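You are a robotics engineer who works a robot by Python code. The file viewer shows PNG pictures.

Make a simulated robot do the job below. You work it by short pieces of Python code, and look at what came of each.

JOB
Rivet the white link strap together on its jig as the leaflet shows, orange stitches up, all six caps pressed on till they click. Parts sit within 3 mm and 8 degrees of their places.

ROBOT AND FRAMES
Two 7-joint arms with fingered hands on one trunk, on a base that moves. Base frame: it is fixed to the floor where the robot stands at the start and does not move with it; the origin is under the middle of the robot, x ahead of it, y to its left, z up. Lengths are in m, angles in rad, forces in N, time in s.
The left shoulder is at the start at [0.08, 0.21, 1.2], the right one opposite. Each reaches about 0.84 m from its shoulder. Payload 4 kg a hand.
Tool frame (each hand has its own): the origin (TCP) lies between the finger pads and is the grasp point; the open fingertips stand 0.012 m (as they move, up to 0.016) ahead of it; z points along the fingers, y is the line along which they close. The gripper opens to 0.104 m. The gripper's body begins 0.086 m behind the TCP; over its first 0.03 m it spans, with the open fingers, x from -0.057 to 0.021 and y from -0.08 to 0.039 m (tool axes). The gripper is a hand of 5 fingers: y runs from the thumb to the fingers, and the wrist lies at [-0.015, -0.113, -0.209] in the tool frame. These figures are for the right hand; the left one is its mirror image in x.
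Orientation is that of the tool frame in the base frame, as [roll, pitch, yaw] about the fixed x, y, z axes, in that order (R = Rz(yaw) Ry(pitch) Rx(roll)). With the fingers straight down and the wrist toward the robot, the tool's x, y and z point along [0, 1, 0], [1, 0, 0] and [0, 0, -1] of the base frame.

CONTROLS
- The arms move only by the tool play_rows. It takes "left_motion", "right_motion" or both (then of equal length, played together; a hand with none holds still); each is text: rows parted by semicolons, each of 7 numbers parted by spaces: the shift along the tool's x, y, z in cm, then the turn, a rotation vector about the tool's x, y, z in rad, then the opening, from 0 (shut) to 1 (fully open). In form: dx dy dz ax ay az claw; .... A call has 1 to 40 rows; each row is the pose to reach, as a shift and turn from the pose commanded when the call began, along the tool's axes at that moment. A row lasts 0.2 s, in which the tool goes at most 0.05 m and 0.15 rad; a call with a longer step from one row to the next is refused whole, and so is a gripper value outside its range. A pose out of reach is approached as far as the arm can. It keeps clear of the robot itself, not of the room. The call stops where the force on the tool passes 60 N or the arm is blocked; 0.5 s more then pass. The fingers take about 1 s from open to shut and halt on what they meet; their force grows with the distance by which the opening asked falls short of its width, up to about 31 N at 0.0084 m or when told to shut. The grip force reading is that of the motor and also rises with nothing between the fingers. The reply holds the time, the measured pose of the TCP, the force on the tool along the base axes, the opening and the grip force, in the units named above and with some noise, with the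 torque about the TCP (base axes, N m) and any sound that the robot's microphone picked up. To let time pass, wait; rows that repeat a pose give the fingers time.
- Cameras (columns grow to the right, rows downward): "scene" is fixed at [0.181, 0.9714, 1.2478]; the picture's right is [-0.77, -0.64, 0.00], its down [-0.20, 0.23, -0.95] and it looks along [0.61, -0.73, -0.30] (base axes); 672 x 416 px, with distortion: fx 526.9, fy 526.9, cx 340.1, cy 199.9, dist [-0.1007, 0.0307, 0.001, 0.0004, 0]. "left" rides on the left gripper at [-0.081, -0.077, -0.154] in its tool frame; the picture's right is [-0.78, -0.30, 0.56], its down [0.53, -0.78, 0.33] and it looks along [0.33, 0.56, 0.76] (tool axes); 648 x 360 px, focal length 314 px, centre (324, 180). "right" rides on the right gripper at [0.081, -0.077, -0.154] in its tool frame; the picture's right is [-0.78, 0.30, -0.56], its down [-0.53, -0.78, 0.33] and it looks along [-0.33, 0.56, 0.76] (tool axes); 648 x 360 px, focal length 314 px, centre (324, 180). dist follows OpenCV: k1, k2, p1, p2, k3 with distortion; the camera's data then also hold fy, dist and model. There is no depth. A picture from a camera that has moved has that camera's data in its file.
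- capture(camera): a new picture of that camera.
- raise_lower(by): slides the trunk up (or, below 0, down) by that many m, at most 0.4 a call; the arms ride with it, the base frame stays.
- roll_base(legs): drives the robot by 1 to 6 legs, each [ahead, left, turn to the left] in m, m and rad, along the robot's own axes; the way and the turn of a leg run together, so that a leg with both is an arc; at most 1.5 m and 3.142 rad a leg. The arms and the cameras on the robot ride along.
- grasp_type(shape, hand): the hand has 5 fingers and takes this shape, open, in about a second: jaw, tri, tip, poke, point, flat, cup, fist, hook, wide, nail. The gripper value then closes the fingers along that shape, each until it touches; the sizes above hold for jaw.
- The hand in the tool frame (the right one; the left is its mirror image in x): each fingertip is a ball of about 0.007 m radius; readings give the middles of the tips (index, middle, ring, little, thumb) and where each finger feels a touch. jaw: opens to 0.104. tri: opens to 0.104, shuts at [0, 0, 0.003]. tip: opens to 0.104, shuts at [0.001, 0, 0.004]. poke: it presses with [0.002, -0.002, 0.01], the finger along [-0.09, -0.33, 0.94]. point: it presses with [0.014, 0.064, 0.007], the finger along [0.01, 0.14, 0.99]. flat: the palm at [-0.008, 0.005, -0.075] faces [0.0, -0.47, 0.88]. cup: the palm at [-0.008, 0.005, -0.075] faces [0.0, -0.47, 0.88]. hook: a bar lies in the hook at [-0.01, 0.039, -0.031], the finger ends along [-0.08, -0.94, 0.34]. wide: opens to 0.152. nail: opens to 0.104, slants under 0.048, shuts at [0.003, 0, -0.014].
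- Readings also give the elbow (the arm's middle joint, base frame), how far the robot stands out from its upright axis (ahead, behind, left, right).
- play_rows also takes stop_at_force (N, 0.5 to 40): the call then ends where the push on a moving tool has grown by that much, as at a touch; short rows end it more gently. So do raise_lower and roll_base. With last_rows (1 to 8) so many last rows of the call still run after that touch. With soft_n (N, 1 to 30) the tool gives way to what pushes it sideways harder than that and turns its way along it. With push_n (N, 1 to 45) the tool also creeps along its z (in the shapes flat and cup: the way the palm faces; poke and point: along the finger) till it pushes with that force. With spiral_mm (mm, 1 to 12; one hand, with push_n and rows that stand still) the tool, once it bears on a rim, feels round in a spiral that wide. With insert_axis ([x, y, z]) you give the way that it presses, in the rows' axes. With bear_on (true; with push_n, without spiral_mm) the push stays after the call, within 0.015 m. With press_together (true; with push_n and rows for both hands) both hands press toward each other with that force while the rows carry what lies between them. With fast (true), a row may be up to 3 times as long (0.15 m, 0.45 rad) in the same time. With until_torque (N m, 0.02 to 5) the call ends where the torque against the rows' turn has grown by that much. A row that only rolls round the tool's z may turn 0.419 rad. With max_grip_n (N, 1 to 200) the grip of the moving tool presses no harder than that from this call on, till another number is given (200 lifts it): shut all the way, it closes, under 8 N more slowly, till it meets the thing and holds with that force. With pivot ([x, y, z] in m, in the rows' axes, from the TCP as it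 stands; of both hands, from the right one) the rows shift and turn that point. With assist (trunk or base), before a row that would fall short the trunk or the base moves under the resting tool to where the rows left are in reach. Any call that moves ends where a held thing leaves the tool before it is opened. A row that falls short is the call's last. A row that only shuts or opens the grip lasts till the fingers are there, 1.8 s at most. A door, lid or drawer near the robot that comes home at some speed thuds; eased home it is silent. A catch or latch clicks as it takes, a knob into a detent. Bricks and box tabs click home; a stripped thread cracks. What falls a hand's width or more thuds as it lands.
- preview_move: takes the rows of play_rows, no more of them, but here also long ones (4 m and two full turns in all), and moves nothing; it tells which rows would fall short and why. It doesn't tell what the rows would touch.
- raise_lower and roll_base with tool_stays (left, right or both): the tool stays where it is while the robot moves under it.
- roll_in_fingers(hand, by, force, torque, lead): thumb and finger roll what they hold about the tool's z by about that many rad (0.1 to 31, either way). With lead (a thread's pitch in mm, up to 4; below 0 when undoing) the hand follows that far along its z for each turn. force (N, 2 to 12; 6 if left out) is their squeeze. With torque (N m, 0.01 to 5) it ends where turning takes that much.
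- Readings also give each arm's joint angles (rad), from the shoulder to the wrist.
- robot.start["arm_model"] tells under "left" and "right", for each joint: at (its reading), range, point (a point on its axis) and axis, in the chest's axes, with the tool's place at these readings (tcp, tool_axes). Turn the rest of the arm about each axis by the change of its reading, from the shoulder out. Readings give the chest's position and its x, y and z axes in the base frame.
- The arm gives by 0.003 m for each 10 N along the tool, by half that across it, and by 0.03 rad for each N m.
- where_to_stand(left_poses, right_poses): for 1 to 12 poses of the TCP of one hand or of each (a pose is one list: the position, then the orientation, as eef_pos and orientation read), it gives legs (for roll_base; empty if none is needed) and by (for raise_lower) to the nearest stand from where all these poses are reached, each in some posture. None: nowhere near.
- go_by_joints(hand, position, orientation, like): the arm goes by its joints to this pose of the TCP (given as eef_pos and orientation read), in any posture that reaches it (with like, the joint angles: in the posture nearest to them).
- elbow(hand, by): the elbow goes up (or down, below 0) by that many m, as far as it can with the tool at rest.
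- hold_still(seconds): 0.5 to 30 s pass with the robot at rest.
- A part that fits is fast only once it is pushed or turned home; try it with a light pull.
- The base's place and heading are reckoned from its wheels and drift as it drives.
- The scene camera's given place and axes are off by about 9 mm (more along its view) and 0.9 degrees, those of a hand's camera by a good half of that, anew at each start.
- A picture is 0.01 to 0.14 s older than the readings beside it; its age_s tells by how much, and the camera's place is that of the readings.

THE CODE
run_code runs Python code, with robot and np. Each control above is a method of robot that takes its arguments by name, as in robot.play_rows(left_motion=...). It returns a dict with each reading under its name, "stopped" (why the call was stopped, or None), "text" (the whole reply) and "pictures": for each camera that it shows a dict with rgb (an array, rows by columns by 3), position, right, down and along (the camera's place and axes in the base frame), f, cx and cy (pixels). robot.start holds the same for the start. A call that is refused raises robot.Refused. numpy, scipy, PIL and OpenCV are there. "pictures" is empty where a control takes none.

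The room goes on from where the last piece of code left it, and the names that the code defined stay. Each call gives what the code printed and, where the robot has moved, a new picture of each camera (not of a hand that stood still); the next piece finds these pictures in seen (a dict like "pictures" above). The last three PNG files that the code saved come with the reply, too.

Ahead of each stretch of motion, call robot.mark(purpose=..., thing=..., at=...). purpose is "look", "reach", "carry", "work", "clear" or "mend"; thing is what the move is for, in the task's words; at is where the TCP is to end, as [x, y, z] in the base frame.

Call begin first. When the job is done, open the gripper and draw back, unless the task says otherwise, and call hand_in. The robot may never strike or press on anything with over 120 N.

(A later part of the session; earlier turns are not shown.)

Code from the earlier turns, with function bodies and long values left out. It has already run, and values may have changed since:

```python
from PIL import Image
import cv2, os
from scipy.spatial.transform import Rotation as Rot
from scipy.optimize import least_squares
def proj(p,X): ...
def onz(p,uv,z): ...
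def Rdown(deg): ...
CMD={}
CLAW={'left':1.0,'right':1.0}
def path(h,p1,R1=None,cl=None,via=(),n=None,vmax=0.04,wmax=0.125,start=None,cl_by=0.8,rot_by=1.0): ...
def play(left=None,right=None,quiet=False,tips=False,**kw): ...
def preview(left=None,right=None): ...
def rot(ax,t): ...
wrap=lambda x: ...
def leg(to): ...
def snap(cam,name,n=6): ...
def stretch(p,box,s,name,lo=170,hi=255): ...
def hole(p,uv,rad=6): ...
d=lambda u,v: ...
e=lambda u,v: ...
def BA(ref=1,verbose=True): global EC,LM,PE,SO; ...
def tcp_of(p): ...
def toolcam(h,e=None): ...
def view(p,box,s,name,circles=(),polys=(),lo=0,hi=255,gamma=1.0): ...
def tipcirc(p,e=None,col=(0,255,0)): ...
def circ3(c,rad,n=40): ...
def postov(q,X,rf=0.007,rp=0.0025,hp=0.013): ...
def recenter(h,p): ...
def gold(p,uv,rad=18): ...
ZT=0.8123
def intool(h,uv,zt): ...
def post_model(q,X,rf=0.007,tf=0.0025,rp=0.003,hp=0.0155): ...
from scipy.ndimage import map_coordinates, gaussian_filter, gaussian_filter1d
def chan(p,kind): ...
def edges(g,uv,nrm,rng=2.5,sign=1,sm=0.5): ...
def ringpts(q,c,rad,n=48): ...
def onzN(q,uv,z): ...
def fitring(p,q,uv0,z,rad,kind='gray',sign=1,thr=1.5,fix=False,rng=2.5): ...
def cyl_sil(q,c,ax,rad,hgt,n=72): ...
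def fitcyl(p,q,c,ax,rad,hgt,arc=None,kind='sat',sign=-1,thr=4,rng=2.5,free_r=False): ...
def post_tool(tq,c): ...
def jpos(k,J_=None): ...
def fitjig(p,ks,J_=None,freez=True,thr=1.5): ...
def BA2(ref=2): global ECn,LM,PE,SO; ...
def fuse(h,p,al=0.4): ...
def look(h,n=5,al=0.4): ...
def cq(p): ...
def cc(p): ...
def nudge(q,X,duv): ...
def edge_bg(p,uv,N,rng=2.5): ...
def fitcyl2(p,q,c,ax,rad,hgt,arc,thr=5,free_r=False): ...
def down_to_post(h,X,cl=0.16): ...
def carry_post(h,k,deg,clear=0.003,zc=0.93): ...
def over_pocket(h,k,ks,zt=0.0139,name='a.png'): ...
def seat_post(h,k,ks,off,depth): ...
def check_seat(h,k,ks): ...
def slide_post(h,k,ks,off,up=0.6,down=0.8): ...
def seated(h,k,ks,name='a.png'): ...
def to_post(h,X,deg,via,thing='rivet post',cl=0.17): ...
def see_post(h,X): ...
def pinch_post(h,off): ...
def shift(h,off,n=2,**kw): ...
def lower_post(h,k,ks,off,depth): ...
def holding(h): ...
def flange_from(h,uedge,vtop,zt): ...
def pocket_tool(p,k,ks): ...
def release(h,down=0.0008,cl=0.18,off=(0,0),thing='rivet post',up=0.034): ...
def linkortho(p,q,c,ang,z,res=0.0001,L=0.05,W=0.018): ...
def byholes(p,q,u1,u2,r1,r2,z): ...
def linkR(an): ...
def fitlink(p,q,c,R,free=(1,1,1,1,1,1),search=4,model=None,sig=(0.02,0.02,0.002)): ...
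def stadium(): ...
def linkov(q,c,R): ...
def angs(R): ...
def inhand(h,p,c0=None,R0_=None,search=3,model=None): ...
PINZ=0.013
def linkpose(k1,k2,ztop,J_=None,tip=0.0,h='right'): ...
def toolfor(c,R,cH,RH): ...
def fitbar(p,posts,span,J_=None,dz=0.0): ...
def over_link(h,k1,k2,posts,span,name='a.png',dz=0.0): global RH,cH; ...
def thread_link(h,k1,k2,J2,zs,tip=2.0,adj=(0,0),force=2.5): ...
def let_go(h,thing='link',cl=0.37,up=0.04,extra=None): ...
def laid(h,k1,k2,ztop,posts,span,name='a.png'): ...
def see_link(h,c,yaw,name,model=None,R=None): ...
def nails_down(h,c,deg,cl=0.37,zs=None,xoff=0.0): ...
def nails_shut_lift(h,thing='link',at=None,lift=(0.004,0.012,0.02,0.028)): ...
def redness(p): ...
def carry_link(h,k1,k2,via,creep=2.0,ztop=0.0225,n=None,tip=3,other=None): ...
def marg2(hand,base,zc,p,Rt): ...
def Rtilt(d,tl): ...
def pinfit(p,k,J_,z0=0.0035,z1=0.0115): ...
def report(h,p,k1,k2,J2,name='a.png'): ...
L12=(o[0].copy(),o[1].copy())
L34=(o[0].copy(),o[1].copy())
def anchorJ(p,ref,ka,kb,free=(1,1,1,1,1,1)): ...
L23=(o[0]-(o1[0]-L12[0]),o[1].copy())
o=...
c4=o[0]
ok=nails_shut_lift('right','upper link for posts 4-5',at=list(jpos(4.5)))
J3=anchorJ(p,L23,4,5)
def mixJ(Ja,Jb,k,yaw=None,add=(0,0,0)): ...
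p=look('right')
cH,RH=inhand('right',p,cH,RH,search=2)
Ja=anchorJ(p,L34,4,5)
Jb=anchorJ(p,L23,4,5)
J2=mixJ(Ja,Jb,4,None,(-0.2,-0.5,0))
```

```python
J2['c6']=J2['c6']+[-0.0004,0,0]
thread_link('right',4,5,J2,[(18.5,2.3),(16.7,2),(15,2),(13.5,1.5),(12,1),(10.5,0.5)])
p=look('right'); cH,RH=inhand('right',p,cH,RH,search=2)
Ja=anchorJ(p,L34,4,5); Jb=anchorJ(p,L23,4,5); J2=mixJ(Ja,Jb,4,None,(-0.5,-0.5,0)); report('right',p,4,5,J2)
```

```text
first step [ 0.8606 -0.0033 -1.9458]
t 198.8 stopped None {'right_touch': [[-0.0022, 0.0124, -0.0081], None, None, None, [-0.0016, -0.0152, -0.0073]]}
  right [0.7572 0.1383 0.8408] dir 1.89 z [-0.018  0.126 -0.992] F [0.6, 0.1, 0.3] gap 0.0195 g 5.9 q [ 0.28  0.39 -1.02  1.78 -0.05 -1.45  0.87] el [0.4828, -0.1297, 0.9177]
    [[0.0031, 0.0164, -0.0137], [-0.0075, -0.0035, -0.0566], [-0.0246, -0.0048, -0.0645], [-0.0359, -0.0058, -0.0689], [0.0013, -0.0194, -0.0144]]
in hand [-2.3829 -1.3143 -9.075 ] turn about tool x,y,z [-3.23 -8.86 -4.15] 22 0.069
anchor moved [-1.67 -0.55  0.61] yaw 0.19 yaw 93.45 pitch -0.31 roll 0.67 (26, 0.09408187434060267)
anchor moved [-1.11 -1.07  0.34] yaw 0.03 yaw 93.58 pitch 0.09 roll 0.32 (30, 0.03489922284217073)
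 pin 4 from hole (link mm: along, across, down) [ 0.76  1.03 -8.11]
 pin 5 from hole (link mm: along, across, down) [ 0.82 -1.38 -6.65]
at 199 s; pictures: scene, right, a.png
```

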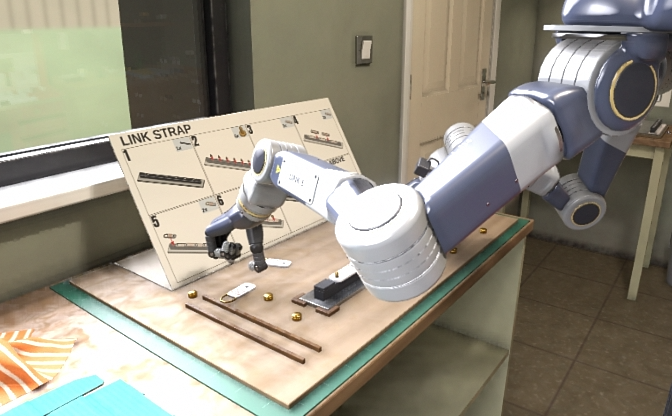

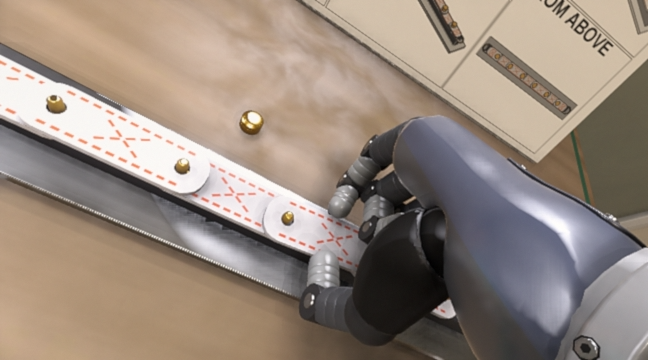

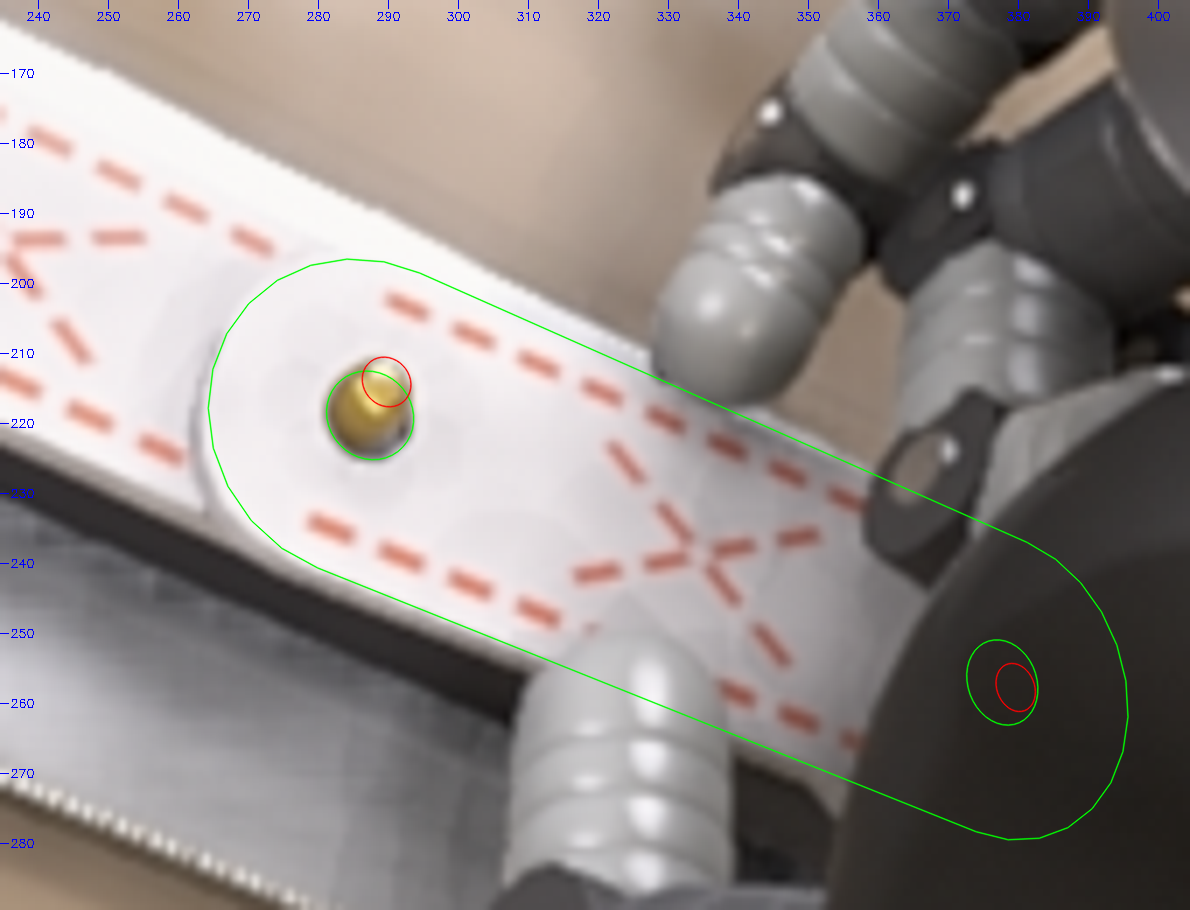

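```python
P0,Rt=CMD['right']; Rn=Rt@rot(np.array([0,1.,0]),np.radians(0.8)); t=P0+[-0.0007,0.0005,-0.0022]
play(right=[((P0+t)/2,Rt,0.0),(t,Rn,0.0),(t,Rn,0.0)],stop_at_force=2.5,tips=True)
let_go('right')
p=look('right'); q=cc(p); c,R=linkpose(4,5,0.006,J2); o=fitlink(p,q,c,R,search=3); print('link45',o[0],(o[0]-c)*1000,angs(o[1]),o[2:]); uv=proj(q,c)[0]
o1=fitlink(p,q,L23[0],L23[1],search=3); print('link23',o1[0],angs(o1[1]),o1[2:])
L45=(o[0]-(o1[0]-L23[0]),o[1].copy())
view(p,(uv[0]-130,uv[1]-80,uv[0]+110,uv[1]+70),5,'a.png',gamma=0.9)
```

```text
t 199.6 stopped None {'right_touch': [[-0.0018, 0.0112, -0.0084], None, None, None, [-0.0015, -0.0139, -0.0066]]}
  right [0.7571 0.1388 0.8399] dir 1.91 z [-0.012  0.141 -0.99 ] F [1.1, 0.6, 1.3] gap 0.0195 g 5.2 q [ 0.28  0.37 -1.03  1.78 -0.05 -1.44  0.87] el [0.479, -0.1286, 0.9172]
    [[0.0031, 0.0164, -0.0137], [-0.0075, -0.0035, -0.0566], [-0.0246, -0.0048, -0.0645], [-0.0368, -0.0059, -0.0699], [0.0018, -0.0207, -0.0139]]
t 201.9 stopped None {}
  right [0.7572 0.1392 0.8802] dir 2.36 z [-0.002 -0.    -1.   ] F [0.0, 0.7, -0.6] gap 0.0373 g 0.1 q [ 0.15  0.56 -1.02  1.79 -0.03 -1.68  0.91] el [0.5349, -0.1174, 0.9401]
link45 [0.7546 0.1351 0.8478] [-0.5036 -0.594   0.5616] yaw 93.13 pitch -0.16 roll 0.73 (26, 0.03898980077039482)
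link23 [0.7483 0.2546 0.8469] yaw 93.51 pitch 0.13 roll 0.57 (30, 0.02581499976773216)
at 202 s; pictures: scene, right, a.png
```

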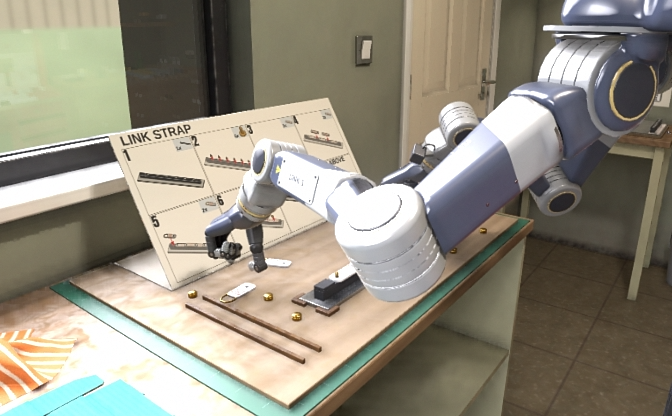

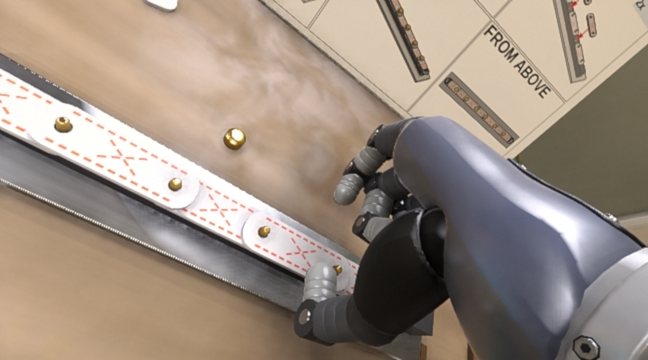

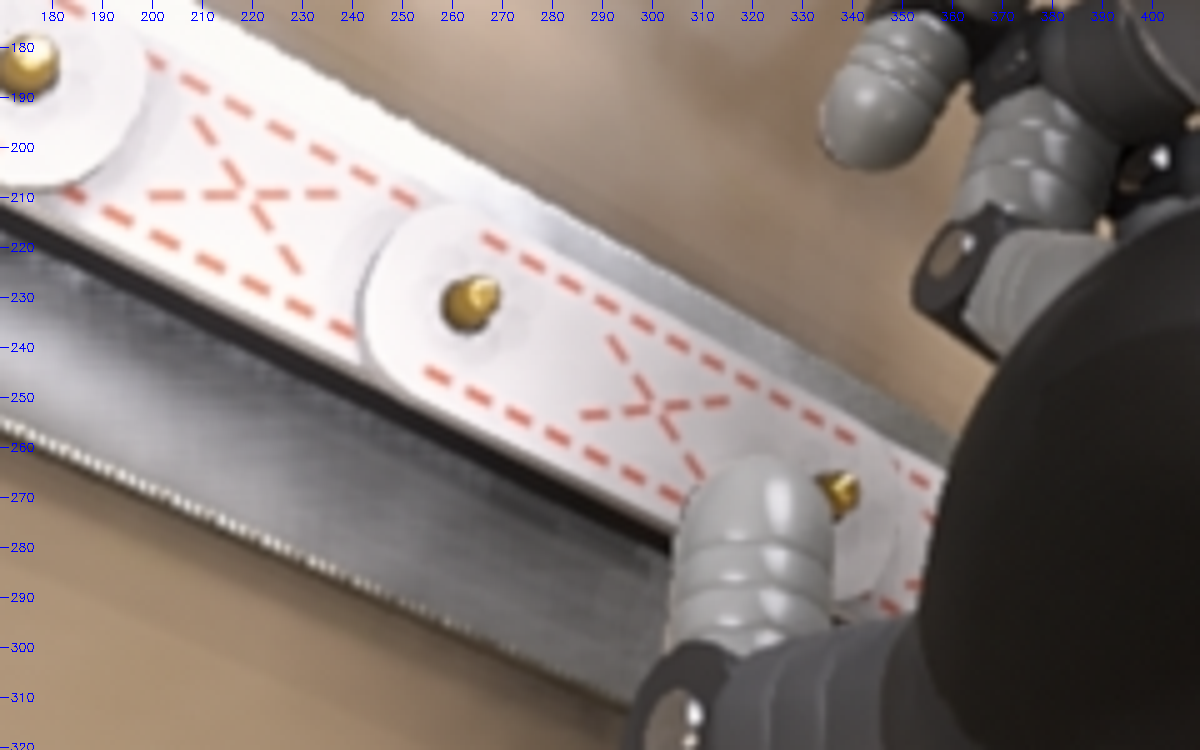

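```python
pT=look('left',n=10); q=cc(pT)
def rect(p,q,c,R,ex=(-22,68),ey=(-22,22),s=12):
    xs=np.arange(ex[0],ex[1],1/s); ys=np.arange(ey[1],ey[0],-1/s); X,Y=np.meshgrid(xs,ys); P_=c+(np.stack([X,Y,0*X],-1).reshape(-1,3)*1e-3)@R.T; uv=proj(q,P_).reshape(*X.shape,2).astype(np.float32)
    im=cv2.remap(np.asarray(p['rgb'],np.float32),uv[...,0],uv[...,1],cv2.INTER_CUBIC); im=np.clip(im,0,255).astype(np.uint8).copy()
    for x in range(int(np.ceil(ex[0]/10))*10,ex[1],10): cv2.line(im,(int((x-ex[0])*s),0),(int((x-ex[0])*s),10),(0,0,255),1); cv2.putText(im,str(x),(int((x-ex[0])*s)-8,24),0,0.45,(0,0,255),1)
    for y in range(int(np.ceil(ey[0]/10))*10,ey[1],10): cv2.line(im,(0,int((ey[1]-y)*s)),(10,int((ey[1]-y)*s)),(0,0,255),1); cv2.putText(im,str(y),(12,int((ey[1]-y)*s)+4),0,0.45,(0,0,255),1)
    return im
zt=ZT+0.003
h1=onz(q,(521.5,126.5),zt); x1=onz(q,(487,109),zt); h2=onz(q,(366.3,235.2),zt); x2=onz(q,(339.5,251),zt)
print(h1,x1,np.degrees(np.arctan2(*(x1-h1)[1::-1])),np.linalg.norm(x1-h1)); print(h2,x2,np.degrees(np.arctan2(*(x2-h2)[1::-1])),np.linalg.norm(x2-h2))
a1=np.arctan2(*(x1-h1)[1::-1]); a2=np.arctan2(*(x2-h2)[1::-1])
Image.fromarray(np.vstack([rect(pT,q,h1,linkR(a1)),rect(pT,q,h2,linkR(a2))])).save('a.png')
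view(pT,(420,65,570,165),8,'b.png')
```

```text
[0.8962 0.3263 0.8153] [0.9175 0.3357 0.8153] 23.723523941262652 0.0232196852246894
[0.8755 0.4379 0.8153] [0.8732 0.4607 0.8153] 95.94137527708781 0.022961757098334718
at 202 s; pictures: a.png, b.png
```

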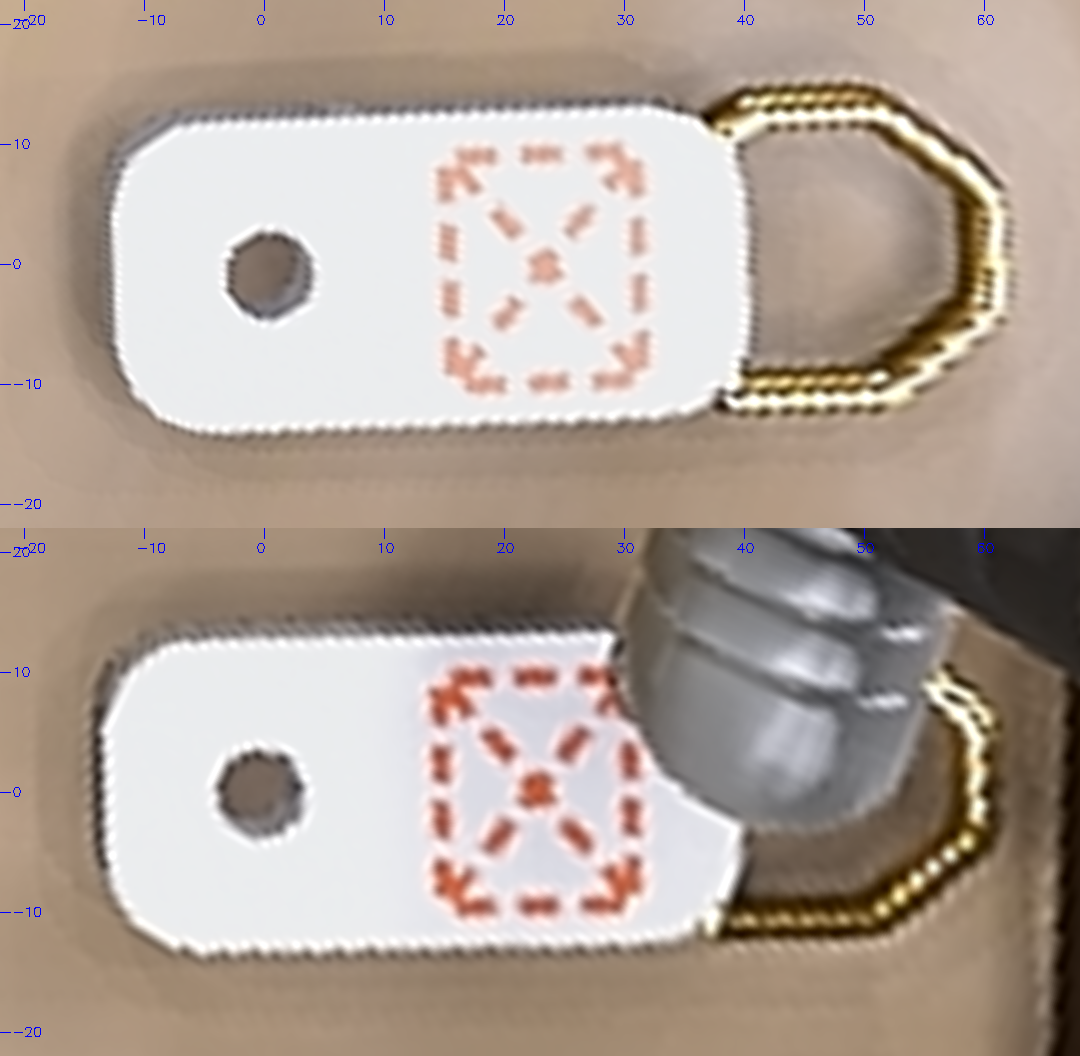

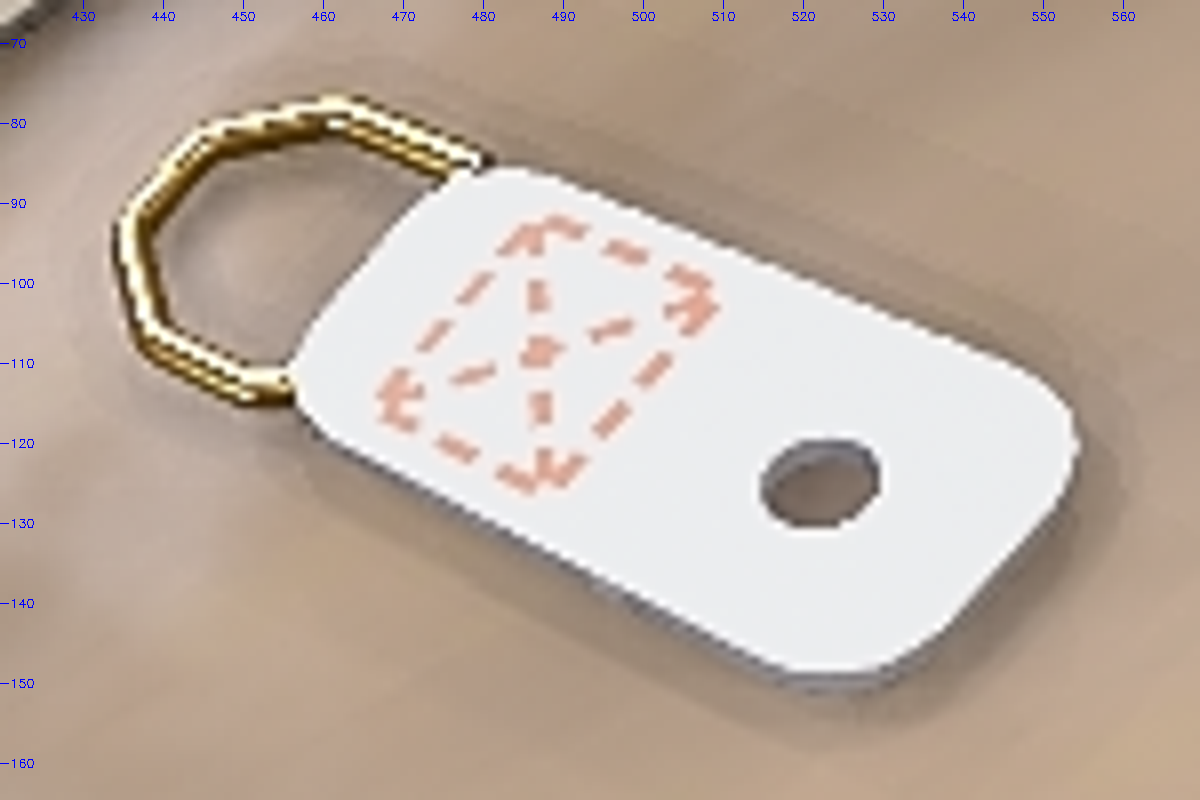

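```python
TD=np.array([[23,0,0],[23,9.6,0],[23,-9.6,0]]+[[x,y,0] for x in (15,31) for y in (2.4,-2.4)]+[[23+3.2*a,3.84*b,0] for a in (1,-1) for b in (1,-1)])*1e-3
TDa=np.array([0,0,0,90,90,90,90,50,-50,-50,50.])
def tabline(n=8):
    o=[];N=[]
    for x in np.arange(-5,33,2.0):
        for s in (1,-1): o.append([x,13*s]); N.append([0,s])
    for y in np.arange(-5,5.1,2.0): o+= [[-13,y],[40,y]]; N+=[[-1,0],[1,0]]
    nb=len(o)
    for a in np.linspace(0,2*np.pi,20,endpoint=False): o.append([3.6*np.cos(a),3.6*np.sin(a)]); N.append([-np.cos(a),-np.sin(a)])
    return np.c_[np.array(o),np.zeros(len(o))]*1e-3,np.c_[np.array(N),np.zeros(len(o))],nb
TO,TN,TNB=tabline()
def tabov(q,c,R):
    pts=[]
    for cx,cy,a0 in ((33,6,0),(-6,6,90),(-6,-6,180),(33,-6,270)):
        for a in np.radians(np.linspace(a0,a0+90,6)): pts.append([cx+7*np.cos(a),cy+7*np.sin(a),0])
    pts=np.array(pts+pts[:1])*1e-3
    return [(proj(q,c+pts@R.T),(0,255,0)),(proj(q,c+circ3([0,0,0],0.0036)@R.T),(0,255,0))]+[(proj(q,c+circ3(d,0.0004,8)@R.T),(0,0,255)) for d in TD]
def fittab(p,q,c,R,search=3,sig=(5,5,2,4,5,8),pivot=0.02,usehole=True):
    """pose of a tab's stitched face: origin at the hole, x toward the ring; sig: prior in mm and degrees about the pinch point"""
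    rd=redness(p); sm=gaussian_filter(rd,0.7); g=np.asarray(p['rgb'],float)[...,2]; c=np.array(c,float); best=(-1,); pv=np.array([pivot,0,0])
    M=np.vstack([TD,np.array([[23+7.0*a,8.4*b,0] for a in (1,-1) for b in (1,-1)])*1e-3])
    if search:
        for th in np.radians(np.arange(-6,6.1,1.5)):
            R2=R@linkR(th); c2=c+R@pv-R2@pv; A=M@R2.T; gr=np.arange(-search,search+.1,0.5)
            for dx in gr:
                uv=proj(q,np.concatenate([c2+A+R@np.array([dx,dy,0])*1e-3 for dy in gr])); sc=np.minimum(map_coordinates(sm,[uv[:,1],uv[:,0]],order=1),40).reshape(-1,len(M)).sum(1); k=sc.argmax()
                if sc[k]>best[0]: best=(sc[k],c2+R@np.array([dx,gr[k],0])*1e-3,R2)
        c,R=best[1],best[2]
    g0,R0_=c+R@pv,R.copy(); sg=np.array(sig,float)
    def mk(v):
        R2=R0_@Rot.from_rotvec(np.radians(v[3:])).as_matrix(); return g0+R0_@v[:3]*1e-3-R2@pv,R2
    for it in range(5):
        uv=proj(q,c+TD@R.T); obs=[];idx=[];wt=[]
        for i,u in enumerate(uv):
            if not(7<u[0]<640 and 7<u[1]<352): continue
            ys,xs=np.mgrid[int(u[1])-6:int(u[1])+8,int(u[0])-6:int(u[0])+8]
            Ju=np.c_[proj(q,c+R@(TD[i]+[1e-3,0,0]))[0]-u,proj(q,c+R@(TD[i]+[0,1e-3,0]))[0]-u]; L=np.stack([xs-u[0],ys-u[1]],-1)@np.linalg.inv(Ju).T@linkR(np.radians(TDa[i]))[:2,:2]
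            w=rd[ys,xs]*np.clip(2.9-np.abs(L[...,0]),0,1)*np.clip((2.0 if i else 2.9)-np.abs(L[...,1]),0,1)
            if w.sum()>25: obs.append([(w*xs).sum()/w.sum(),(w*ys).sum()/w.sum()]); idx.append(i); wt.append(w.sum()/abs(np.linalg.det(Ju)))
        obs=np.array(obs); idx=np.array(idx); wt=np.array(wt); ok=wt>0.55*np.median(wt); obs,idx=obs[ok],idx[ok]
        ue=proj(q,c+TO@R.T); tg=proj(q,c+(TO+1e-3*np.cross([0,0,1],TN))@R.T)-ue; tg/=np.linalg.norm(tg,axis=1)[:,None]; nr=proj(q,c+(TO+1e-3*TN)@R.T)-ue; nr-=tg*(nr*tg).sum(1)[:,None]; nr/=np.linalg.norm(nr,axis=1)[:,None]
        E_,st=edges(g,ue,nr,(2.5,2,1.5,1.2,1.2)[it],-1); ins=map_coordinates(g,(ue-2*nr).T[::-1],order=1); m=(st>8)&(ins>0.8*np.percentile(ins,70))
        if not usehole: m[TNB:]=False
        def f(v):
            c2,R2=mk(v); return np.r_[(proj(q,c2+TD[idx]@R2.T)-obs).ravel(),0.45*((proj(q,c2+TO[m]@R2.T)-E_[m])*nr[m]).sum(1),0.15*v[:6]/sg]
        so=least_squares(f,np.zeros(6),loss='cauchy',f_scale=0.2); c,R=mk(so.x)
    return c,R,len(idx),int(m.sum()),round(float(np.median(np.abs(so.fun[:-6]))),3)
o1=fittab(pT,q,h1,linkR(a1)); o2=fittab(pT,q,h2,linkR(a2))
for o in (o1,o2): print(o[0],angs(o[1]),o[2:])
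view(pT,(280,60,570,300),4,'a.png',polys=tabov(q,*o1[:2])+tabov(q,*o2[:2]))
```

```text
[0.8969 0.3257 0.8154] yaw 25.40 pitch -0.33 roll 0.00 (11, 70, 0.05)
[0.8757 0.4376 0.8153] yaw 96.82 pitch -0.08 roll -0.22 (11, 64, 0.045)
at 202 s; pictures: a.png
```

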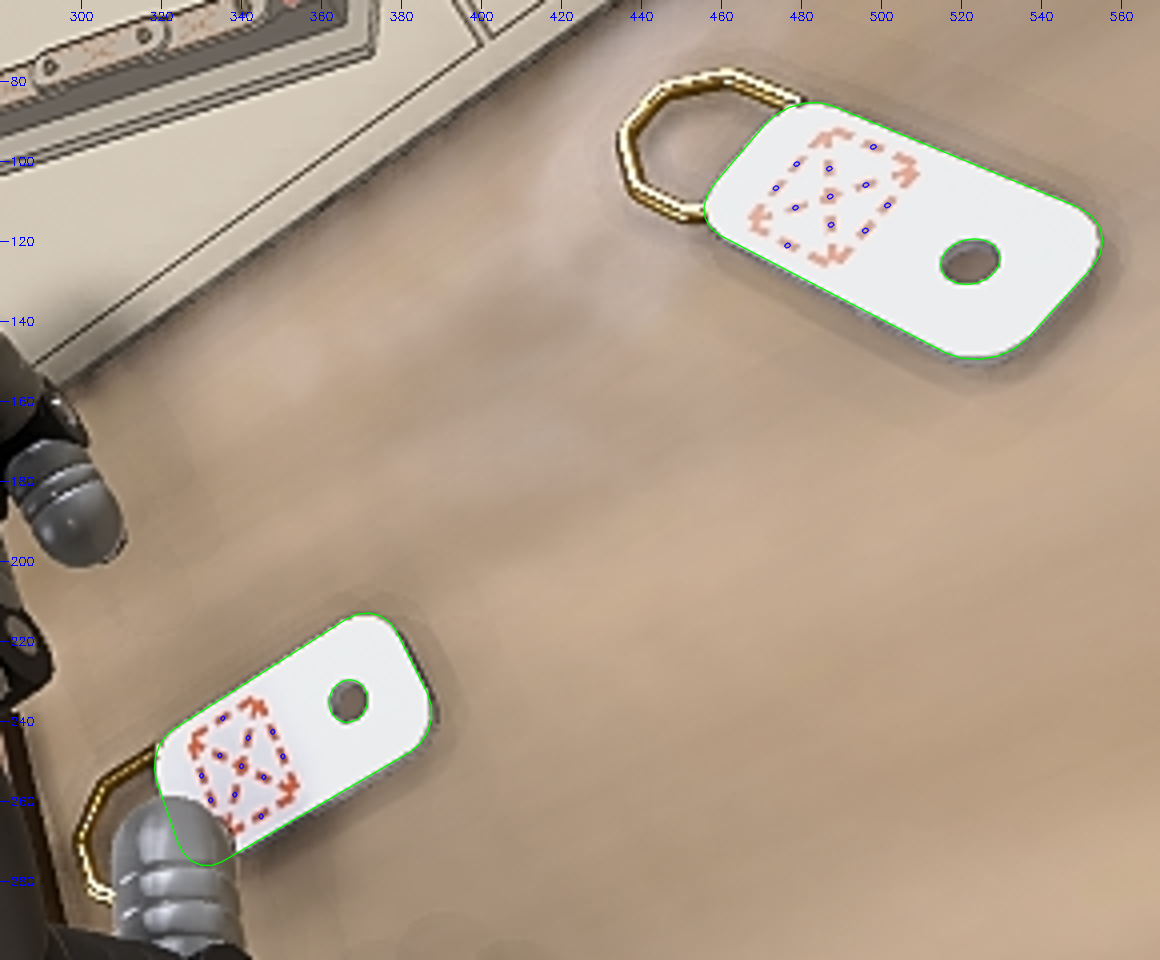

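```python
T1=(o1[0].copy(),linkR(np.radians(25.4))); T2=(o2[0].copy(),linkR(np.radians(96.8)))
g=T2[0]+T2[1]@[0.020,0,0]
robot.mark(purpose='reach',thing='ring tab for post 1',at=[float(g[0]),float(g[1]),0.806])
Rt=Rdown(6.8); t=np.array([g[0],g[1],ZT-0.0072+0.003])-Rt@np.array([0,-0.0007,0]); P0=CMD['left'][0]
wr=path('right',[0.68,-0.20,0.875],Rdown(10),0.35,via=[[0.73,0.03,0.90]])
wl=path('left',t,Rt,0.37,via=[[t[0],t[1],P0[2]-0.012]],n=len(wr))
print(len(wr),preview(left=wl,right=wr))
play(left=wl,right=wr)
P0,Rt=CMD['left']; r=play(left=[(P0-[0,0,0.001*min(k,1)],Rt,0.37) for k in range(1,6)],push_n=3)
ok=nails_shut_lift('left','ring tab for post 1',at=list(jpos(1)+[0,0.02,0]))
def tabinhand(h,p,c0,R0,search=3,**kw):
    o=fittab(p,toolcam(h),c0,R0,search=search,**kw); c,R=o[:2]; Rn=np.diag([1.,-1,-1]) if R[0,0]>0 else np.diag([-1.,1,-1])
    print('hole in hand',(c*1000).round(2),'pinch pt',((c+R@[0.02,0,0])*1000).round(2),'turn about tool x,y,z',np.degrees(Rot.from_matrix(R@Rn.T).as_rotvec()).round(2),o[2:]); return c,R
if ok:
    p=look('left'); cH,RH=tabinhand('left',p,np.array([-0.02,-0.0007,-0.0085]),np.diag([1.,-1,-1])); view(p,(243,160,413,290),7,'a.png',polys=tabov(toolcam('left'),cH,RH),gamma=0.8)
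pR=look('right')
```

```text
12 every row is in reach
left fingertips at the last pose, as now bent (base frame): [[0.9, 0.459, 0.822], [0.868, 0.466, 0.856], [0.864, 0.481, 0.864], [0.861, 0.493, 0.871], [0.847, 0.453, 0.824]]
right fingertips at the last pose, as now bent (base frame): [[0.705, -0.195, 0.886], [0.677, -0.209, 0.92], [0.676, -0.226, 0.928], [0.677, -0.238, 0.935], [0.652, -0.204, 0.888]]
t 204.7 stopped None {}
  left [0.8725 0.4569 0.809 ] dir 6.89 z [-0.004  0.002 -1.   ] F [-0.2, 0.2, 0.0] gap 0.0379 g 0.1 q [ 0.97  0.98 -1.48  1.31  0.68 -0.92  0.5 ] el [0.4727, 0.5505, 1.0308]
  right [ 0.6798 -0.2018  0.8733] dir 9.64 z [ 0.003  0.006 -1.   ] F [-0.5, -0.5, 0.5] gap 0.0365 g 0.0 q [ 1.29  0.06 -0.55  2.12  0.5  -1.68 -0.65] el [0.3779, -0.0931, 0.9009]
t 206.0 stopped None {'left_touch': [[-0.0051, 0.022, -0.0068], None, None, None, None]}
  left [0.8723 0.4569 0.8055] dir 6.89 z [-0.002  0.001 -1.   ] F [0.2, 1.0, 2.2] gap 0.0379 g 0.1 q [ 0.97  0.97 -1.48  1.3   0.68 -0.9   0.5 ] el [0.4704, 0.5525, 1.026]
t 207.5 stopped None {'left_touch': [[-0.0002, 0.0126, -0.0092], None, None, None, [-0.0007, -0.0133, -0.0091]]}
  left [0.8724 0.4552 0.8051] dir 6.89 z [-0.004  0.002 -1.   ] F [-0.7, 0.0, 4.0] gap 0.0213 g 4.9 q [ 0.97  0.97 -1.48  1.3   0.68 -0.9   0.49] el [0.4704, 0.5525, 1.026]
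    [[-0.003, 0.0173, -0.0148], [0.0084, -0.004, -0.0511], [0.0252, -0.0071, -0.059], [0.0357, -0.0076, -0.0646], [-0.0027, -0.0192, -0.0153]]
t 208.8 stopped None {'left_touch': [[0.0018, 0.012, -0.0064], None, None, None, [0.0017, -0.0142, -0.0068]]}
  left [0.8722 0.4564 0.8308] dir 6.94 z [-0.002  0.002 -1.   ] F [0.5, -0.2, 0.6] gap 0.0194 g 4.9 q [ 0.98  1.01 -1.45  1.36  0.7  -0.97  0.49] el [0.4743, 0.5578, 1.0365]
    [[-0.0034, 0.0172, -0.0126], [0.0089, -0.0026, -0.0564], [0.0255, -0.0056, -0.0626], [0.0373, -0.0064, -0.0692], [-0.0016, -0.0188, -0.0152]]
hole in hand [-19.25  -0.77  -5.05] pinch pt [ 0.49 -0.4  -8.23] turn about tool x,y,z [1.12 9.18 0.96] (10, 42, 0.087)
at 209 s; pictures: scene, right, left, a.png
```

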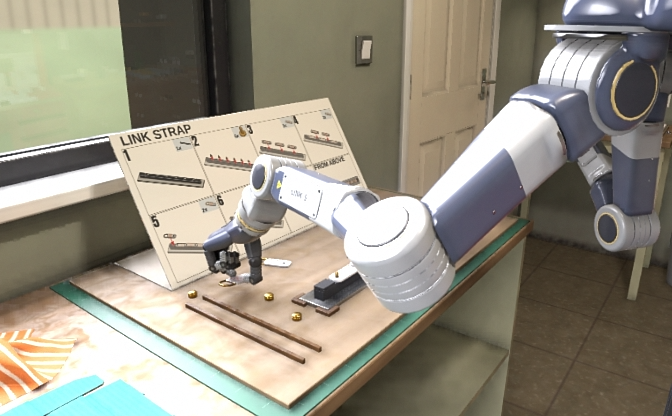

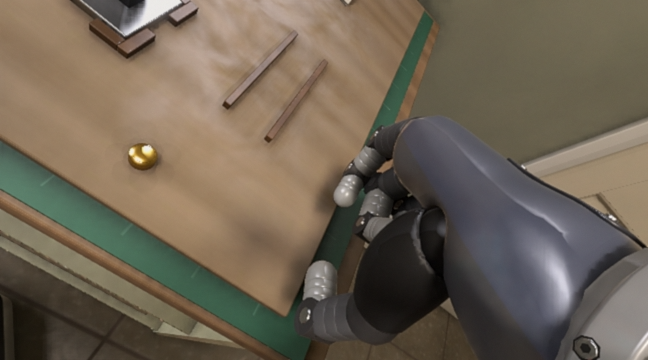

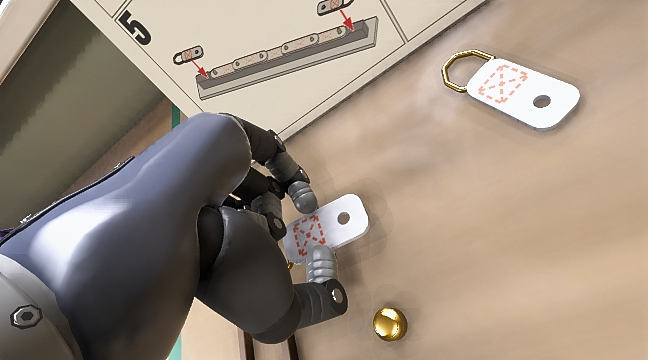

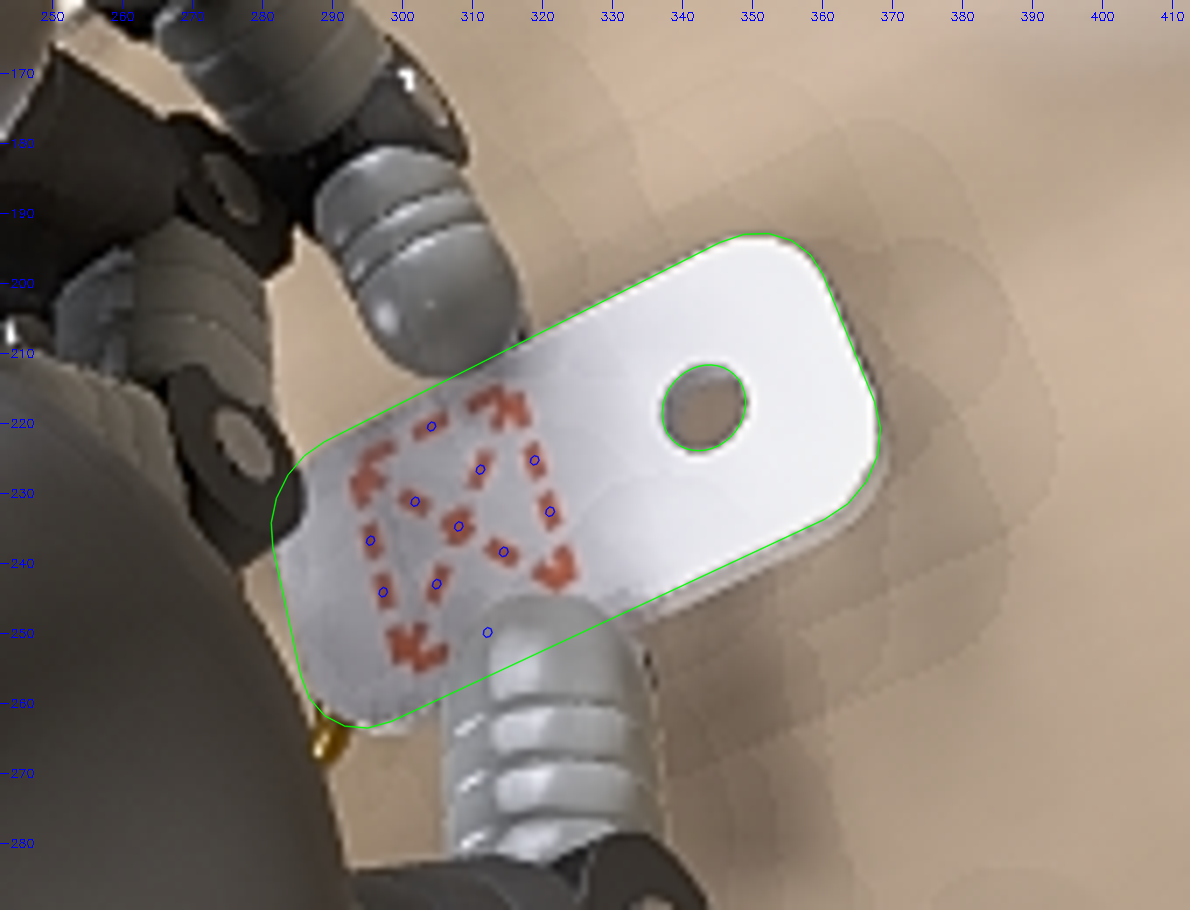

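```python
def tabpose(k,ztop,J_,tip=0.0):
    c=jpos(k,J_).copy(); c[2]=J_['c6'][2]+ztop
    return c,linkR(J_['yaw']+(np.pi/2 if k==1 else -np.pi/2))@rot(np.array([0,1.,0]),np.radians(-tip))
def tabreport(h,p,k,J2,name='a.png'):
    q=cc(p); P0,Rt=CMD[h]; cw=P0+Rt@cH; Rw=Rt@RH; d=jpos(k,J2)+[0,0,PINZ]-(cw+Rw@[0,0,-0.003])
    print('pin top from hole (base mm)',(d*1000).round(2),angs(Rw)); view(p,(243,160,413,290),7,name,polys=tabov(q,cw,Rw)+[(proj(q,circ3(jpos(k,J2)+[0,0,PINZ],0.002)),(255,0,0))],gamma=0.9)
def thread_tab(h,k,J2,zs,force=2.5):
    way=[toolfor(*tabpose(k,z*1e-3,J2,tp),cH,RH)+(CLAW[h],) for z,tp in zs]; print('first step',(way[0][0]-CMD[h][0])*1000)
    return play(**{h:way+way[-1:]},stop_at_force=force,tips=True)
JL=dict(c6=np.array([0.7602,0.0457,0.8395]),yaw=0.0556)
RH2=rot(np.array([0,1.,0]),np.radians(1.5))@RH
t,Rt=toolfor(*tabpose(1,0.0215,JL,2),cH,RH2)
w=path('left',t,Rt,0.0,via=[[0.865,0.45,0.885],t+[0,0,0.04]],rot_by=0.85)
play(left=w+w[-1:])
p=look('left'); cH,RH=tabinhand('left',p,cH,RH,search=2)
J2=anchorJ(p,L12,1,2); print(J2,'pin2',pinfit(p,2,J2,z0=0.0068)*1000); tabreport('left',p,1,J2)
```

```text
t 211.6 stopped None {'left_touch': [[0.0014, 0.0119, -0.0073], None, None, None, [0.0022, -0.0142, -0.0063]]}
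  left [0.7428 0.3656 0.8531] dir 4.13 z [ 0.029 -0.153 -0.988] F [0.1, 0.2, 0.2] gap 0.0196 g 5.2 q [ 1.4   0.81 -1.7   1.95  0.57 -1.09  0.63] el [0.3653, 0.5491, 0.9929]
hole in hand [-18.82  -0.47  -3.94] pinch pt [ 0.85 -0.09 -7.55] turn about tool x,y,z [ 0.68 10.39  1.03] (10, 42, 0.087)
anchor moved [-0.98 -3.03 -0.49] yaw -0.20 yaw 93.57 pitch 0.46 roll 0.63 (24, 0.050061256360919515)
{'c6': array([0.7608, 0.0442, 0.8403]), 'yaw': np.float64(0.06021224481001153)} pin2 [-0.6316  0.1381  0.    ]
pin top from hole (base mm) [-1.26 -2.6  -3.42] yaw 93.09 pitch 1.64 roll -0.45
at 212 s; pictures: scene, left, a.png
```

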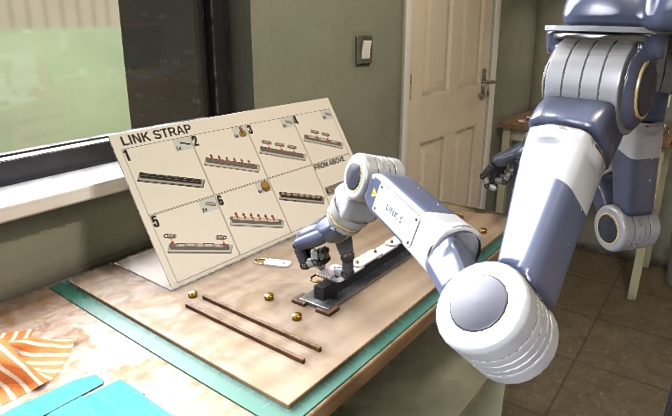

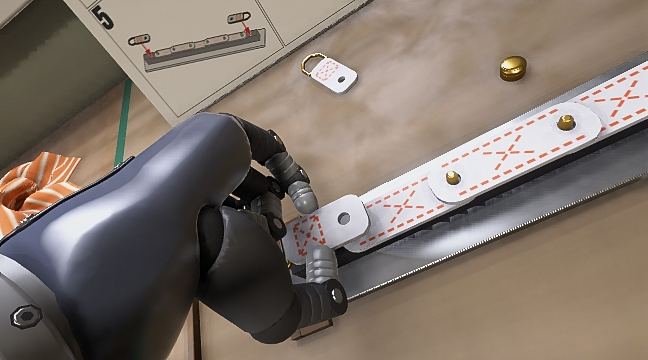

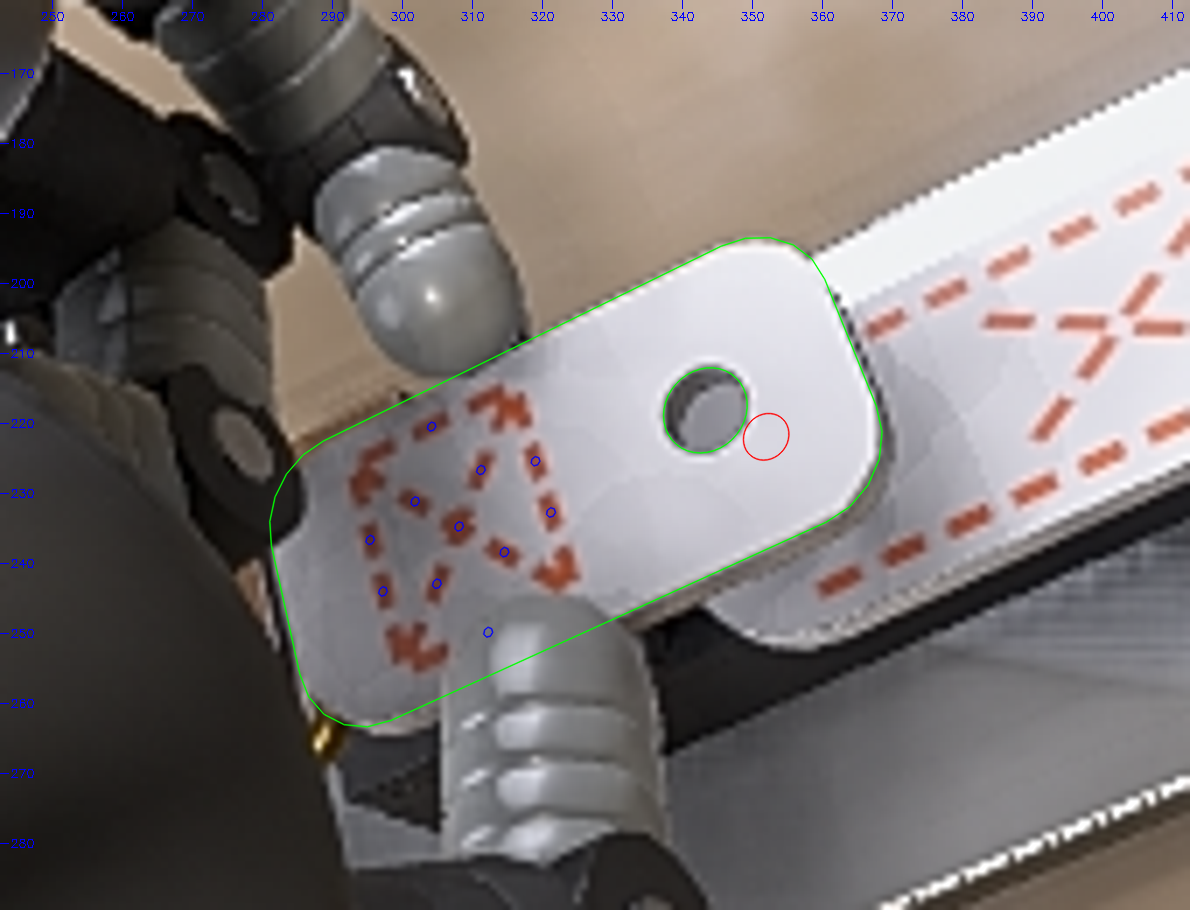

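```python
J2['c6']=J2['c6']+[-0.0003,0.0001,0]
thread_tab('left',1,J2,[(19,1.5),(17.2,1)])
p=look('left'); cH,RH=tabinhand('left',p,cH,RH,search=2)
J2=anchorJ(p,L12,1,2); print(J2,'pin2',pinfit(p,2,J2,z0=0.0068)*1000); tabreport('left',p,1,J2)
```

```text
first step [-1.7126 -2.4334 -0.4679]
t 212.4 stopped None {'left_touch': [[0.0009, 0.0119, -0.0083], None, None, None, [0.0019, -0.0134, -0.0073]]}
  left [0.7408 0.363  0.8484] dir 4.58 z [ 0.023 -0.158 -0.987] F [-0.5, 0.2, -0.5] gap 0.0199 g 4.8 q [ 1.4   0.8  -1.71  1.95  0.56 -1.1   0.64] el [0.3657, 0.5478, 0.9902]
    [[-0.0034, 0.0172, -0.0126], [0.0089, -0.0026, -0.0564], [0.0247, -0.005, -0.0638], [0.0373, -0.0064, -0.0692], [-0.0016, -0.0188, -0.0152]]
hole in hand [-19.    -0.69  -4.33] pinch pt [ 0.69 -0.17 -7.82] turn about tool x,y,z [-0.58 10.05  1.55] (10, 42, 0.054)
anchor moved [-0.75 -2.68 -0.91] yaw -0.38 yaw 93.39 pitch -0.03 roll 0.36 (24, 0.07276794079417925)
{'c6': array([0.7602, 0.0445, 0.8399]), 'yaw': np.float64(0.05706053466414529)} pin2 [-0.4085  0.0959  0.    ]
pin top from hole (base mm) [ 1.1   0.15 -1.34] yaw 93.07 pitch 0.75 roll -1.30
at 212 s; pictures: scene, left, a.png
```

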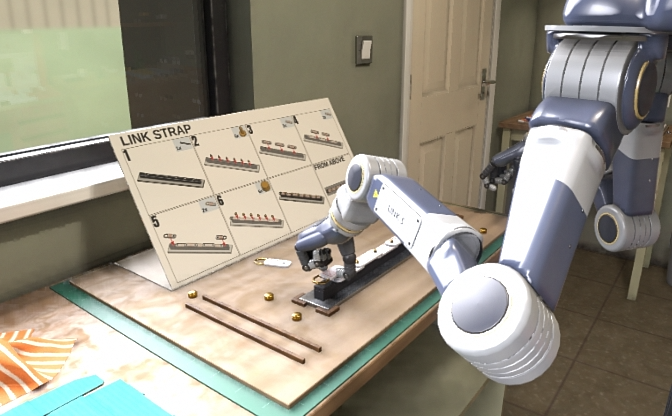

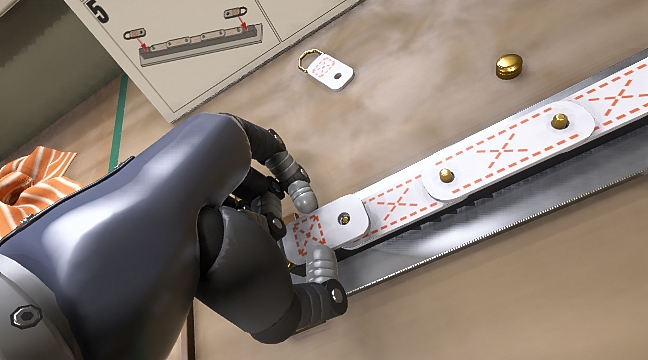

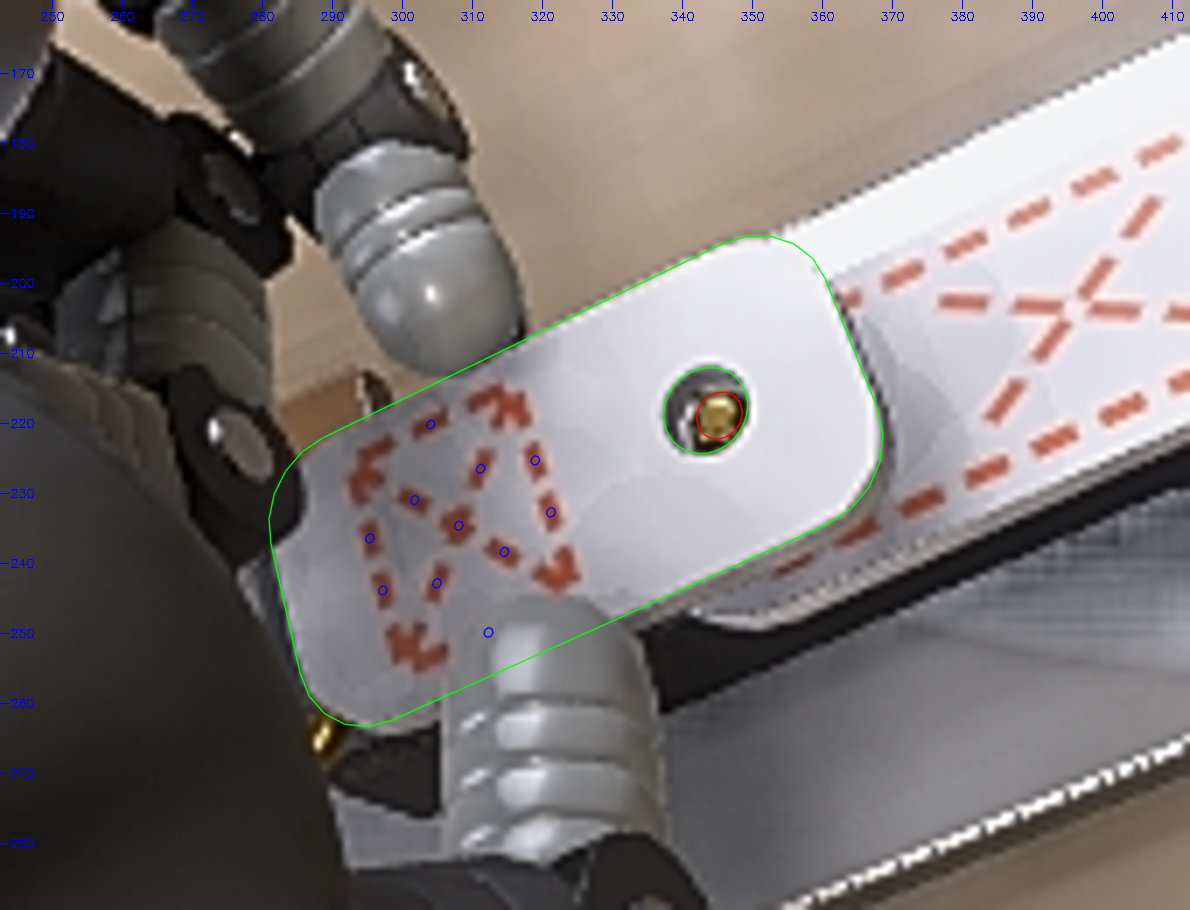

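```python
P0,Rt=CMD['left']; Rn=Rt@rot(np.array([0,1.,0]),np.radians(-0.5))
w=[(P0+[0.0008,0.0001,-z*1e-3],Rn,0.0) for z in (1,2.5,4.5,6.5,8.5,10.3,11.3)]
play(left=w+w[-1:],stop_at_force=2.5,tips=True)
p=look('left'); cH,RH=tabinhand('left',p,cH,RH,search=2)
J2=anchorJ(p,L12,1,2); tabreport('left',p,1,J2)
```

```text
t 214.7 stopped stopped in row 8 (left hand): the force on the tool changed by as much as was asked; the commanded pose now lies on the row's line, as far along as the tool got {'left_touch': [[0.001, 0.0117, -0.0083], None, None, None, [0.0016, -0.0137, -0.0066]]}
  left [0.7423 0.3627 0.8391] dir 4.55 z [ 0.026 -0.165 -0.986] F [-0.2, -1.1, -0.7] gap 0.0205 g 4.9 q [ 1.42  0.78 -1.74  1.92  0.55 -1.06  0.63] el [0.3621, 0.5443, 0.988]
    [[-0.0034, 0.0172, -0.0126], [0.0089, -0.0026, -0.0564], [0.0247, -0.005, -0.0638], [0.0373, -0.0064, -0.0692], [-0.0016, -0.0188, -0.0152]]
hole in hand [-19.16  -0.7   -4.91] pinch pt [ 0.56 -0.12 -8.24] turn about tool x,y,z [-0.31  9.57  1.69] (10, 31, 0.091)
anchor moved [-1.44 -2.17 -0.18] yaw -0.32 yaw 93.45 pitch 0.40 roll 0.73 (21, 0.053841378355784286)
pin top from hole (base mm) [-0.71  0.11  9.34] yaw 92.89 pitch 0.02 roll -1.23
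at 215 s; pictures: scene, left, a.png
```

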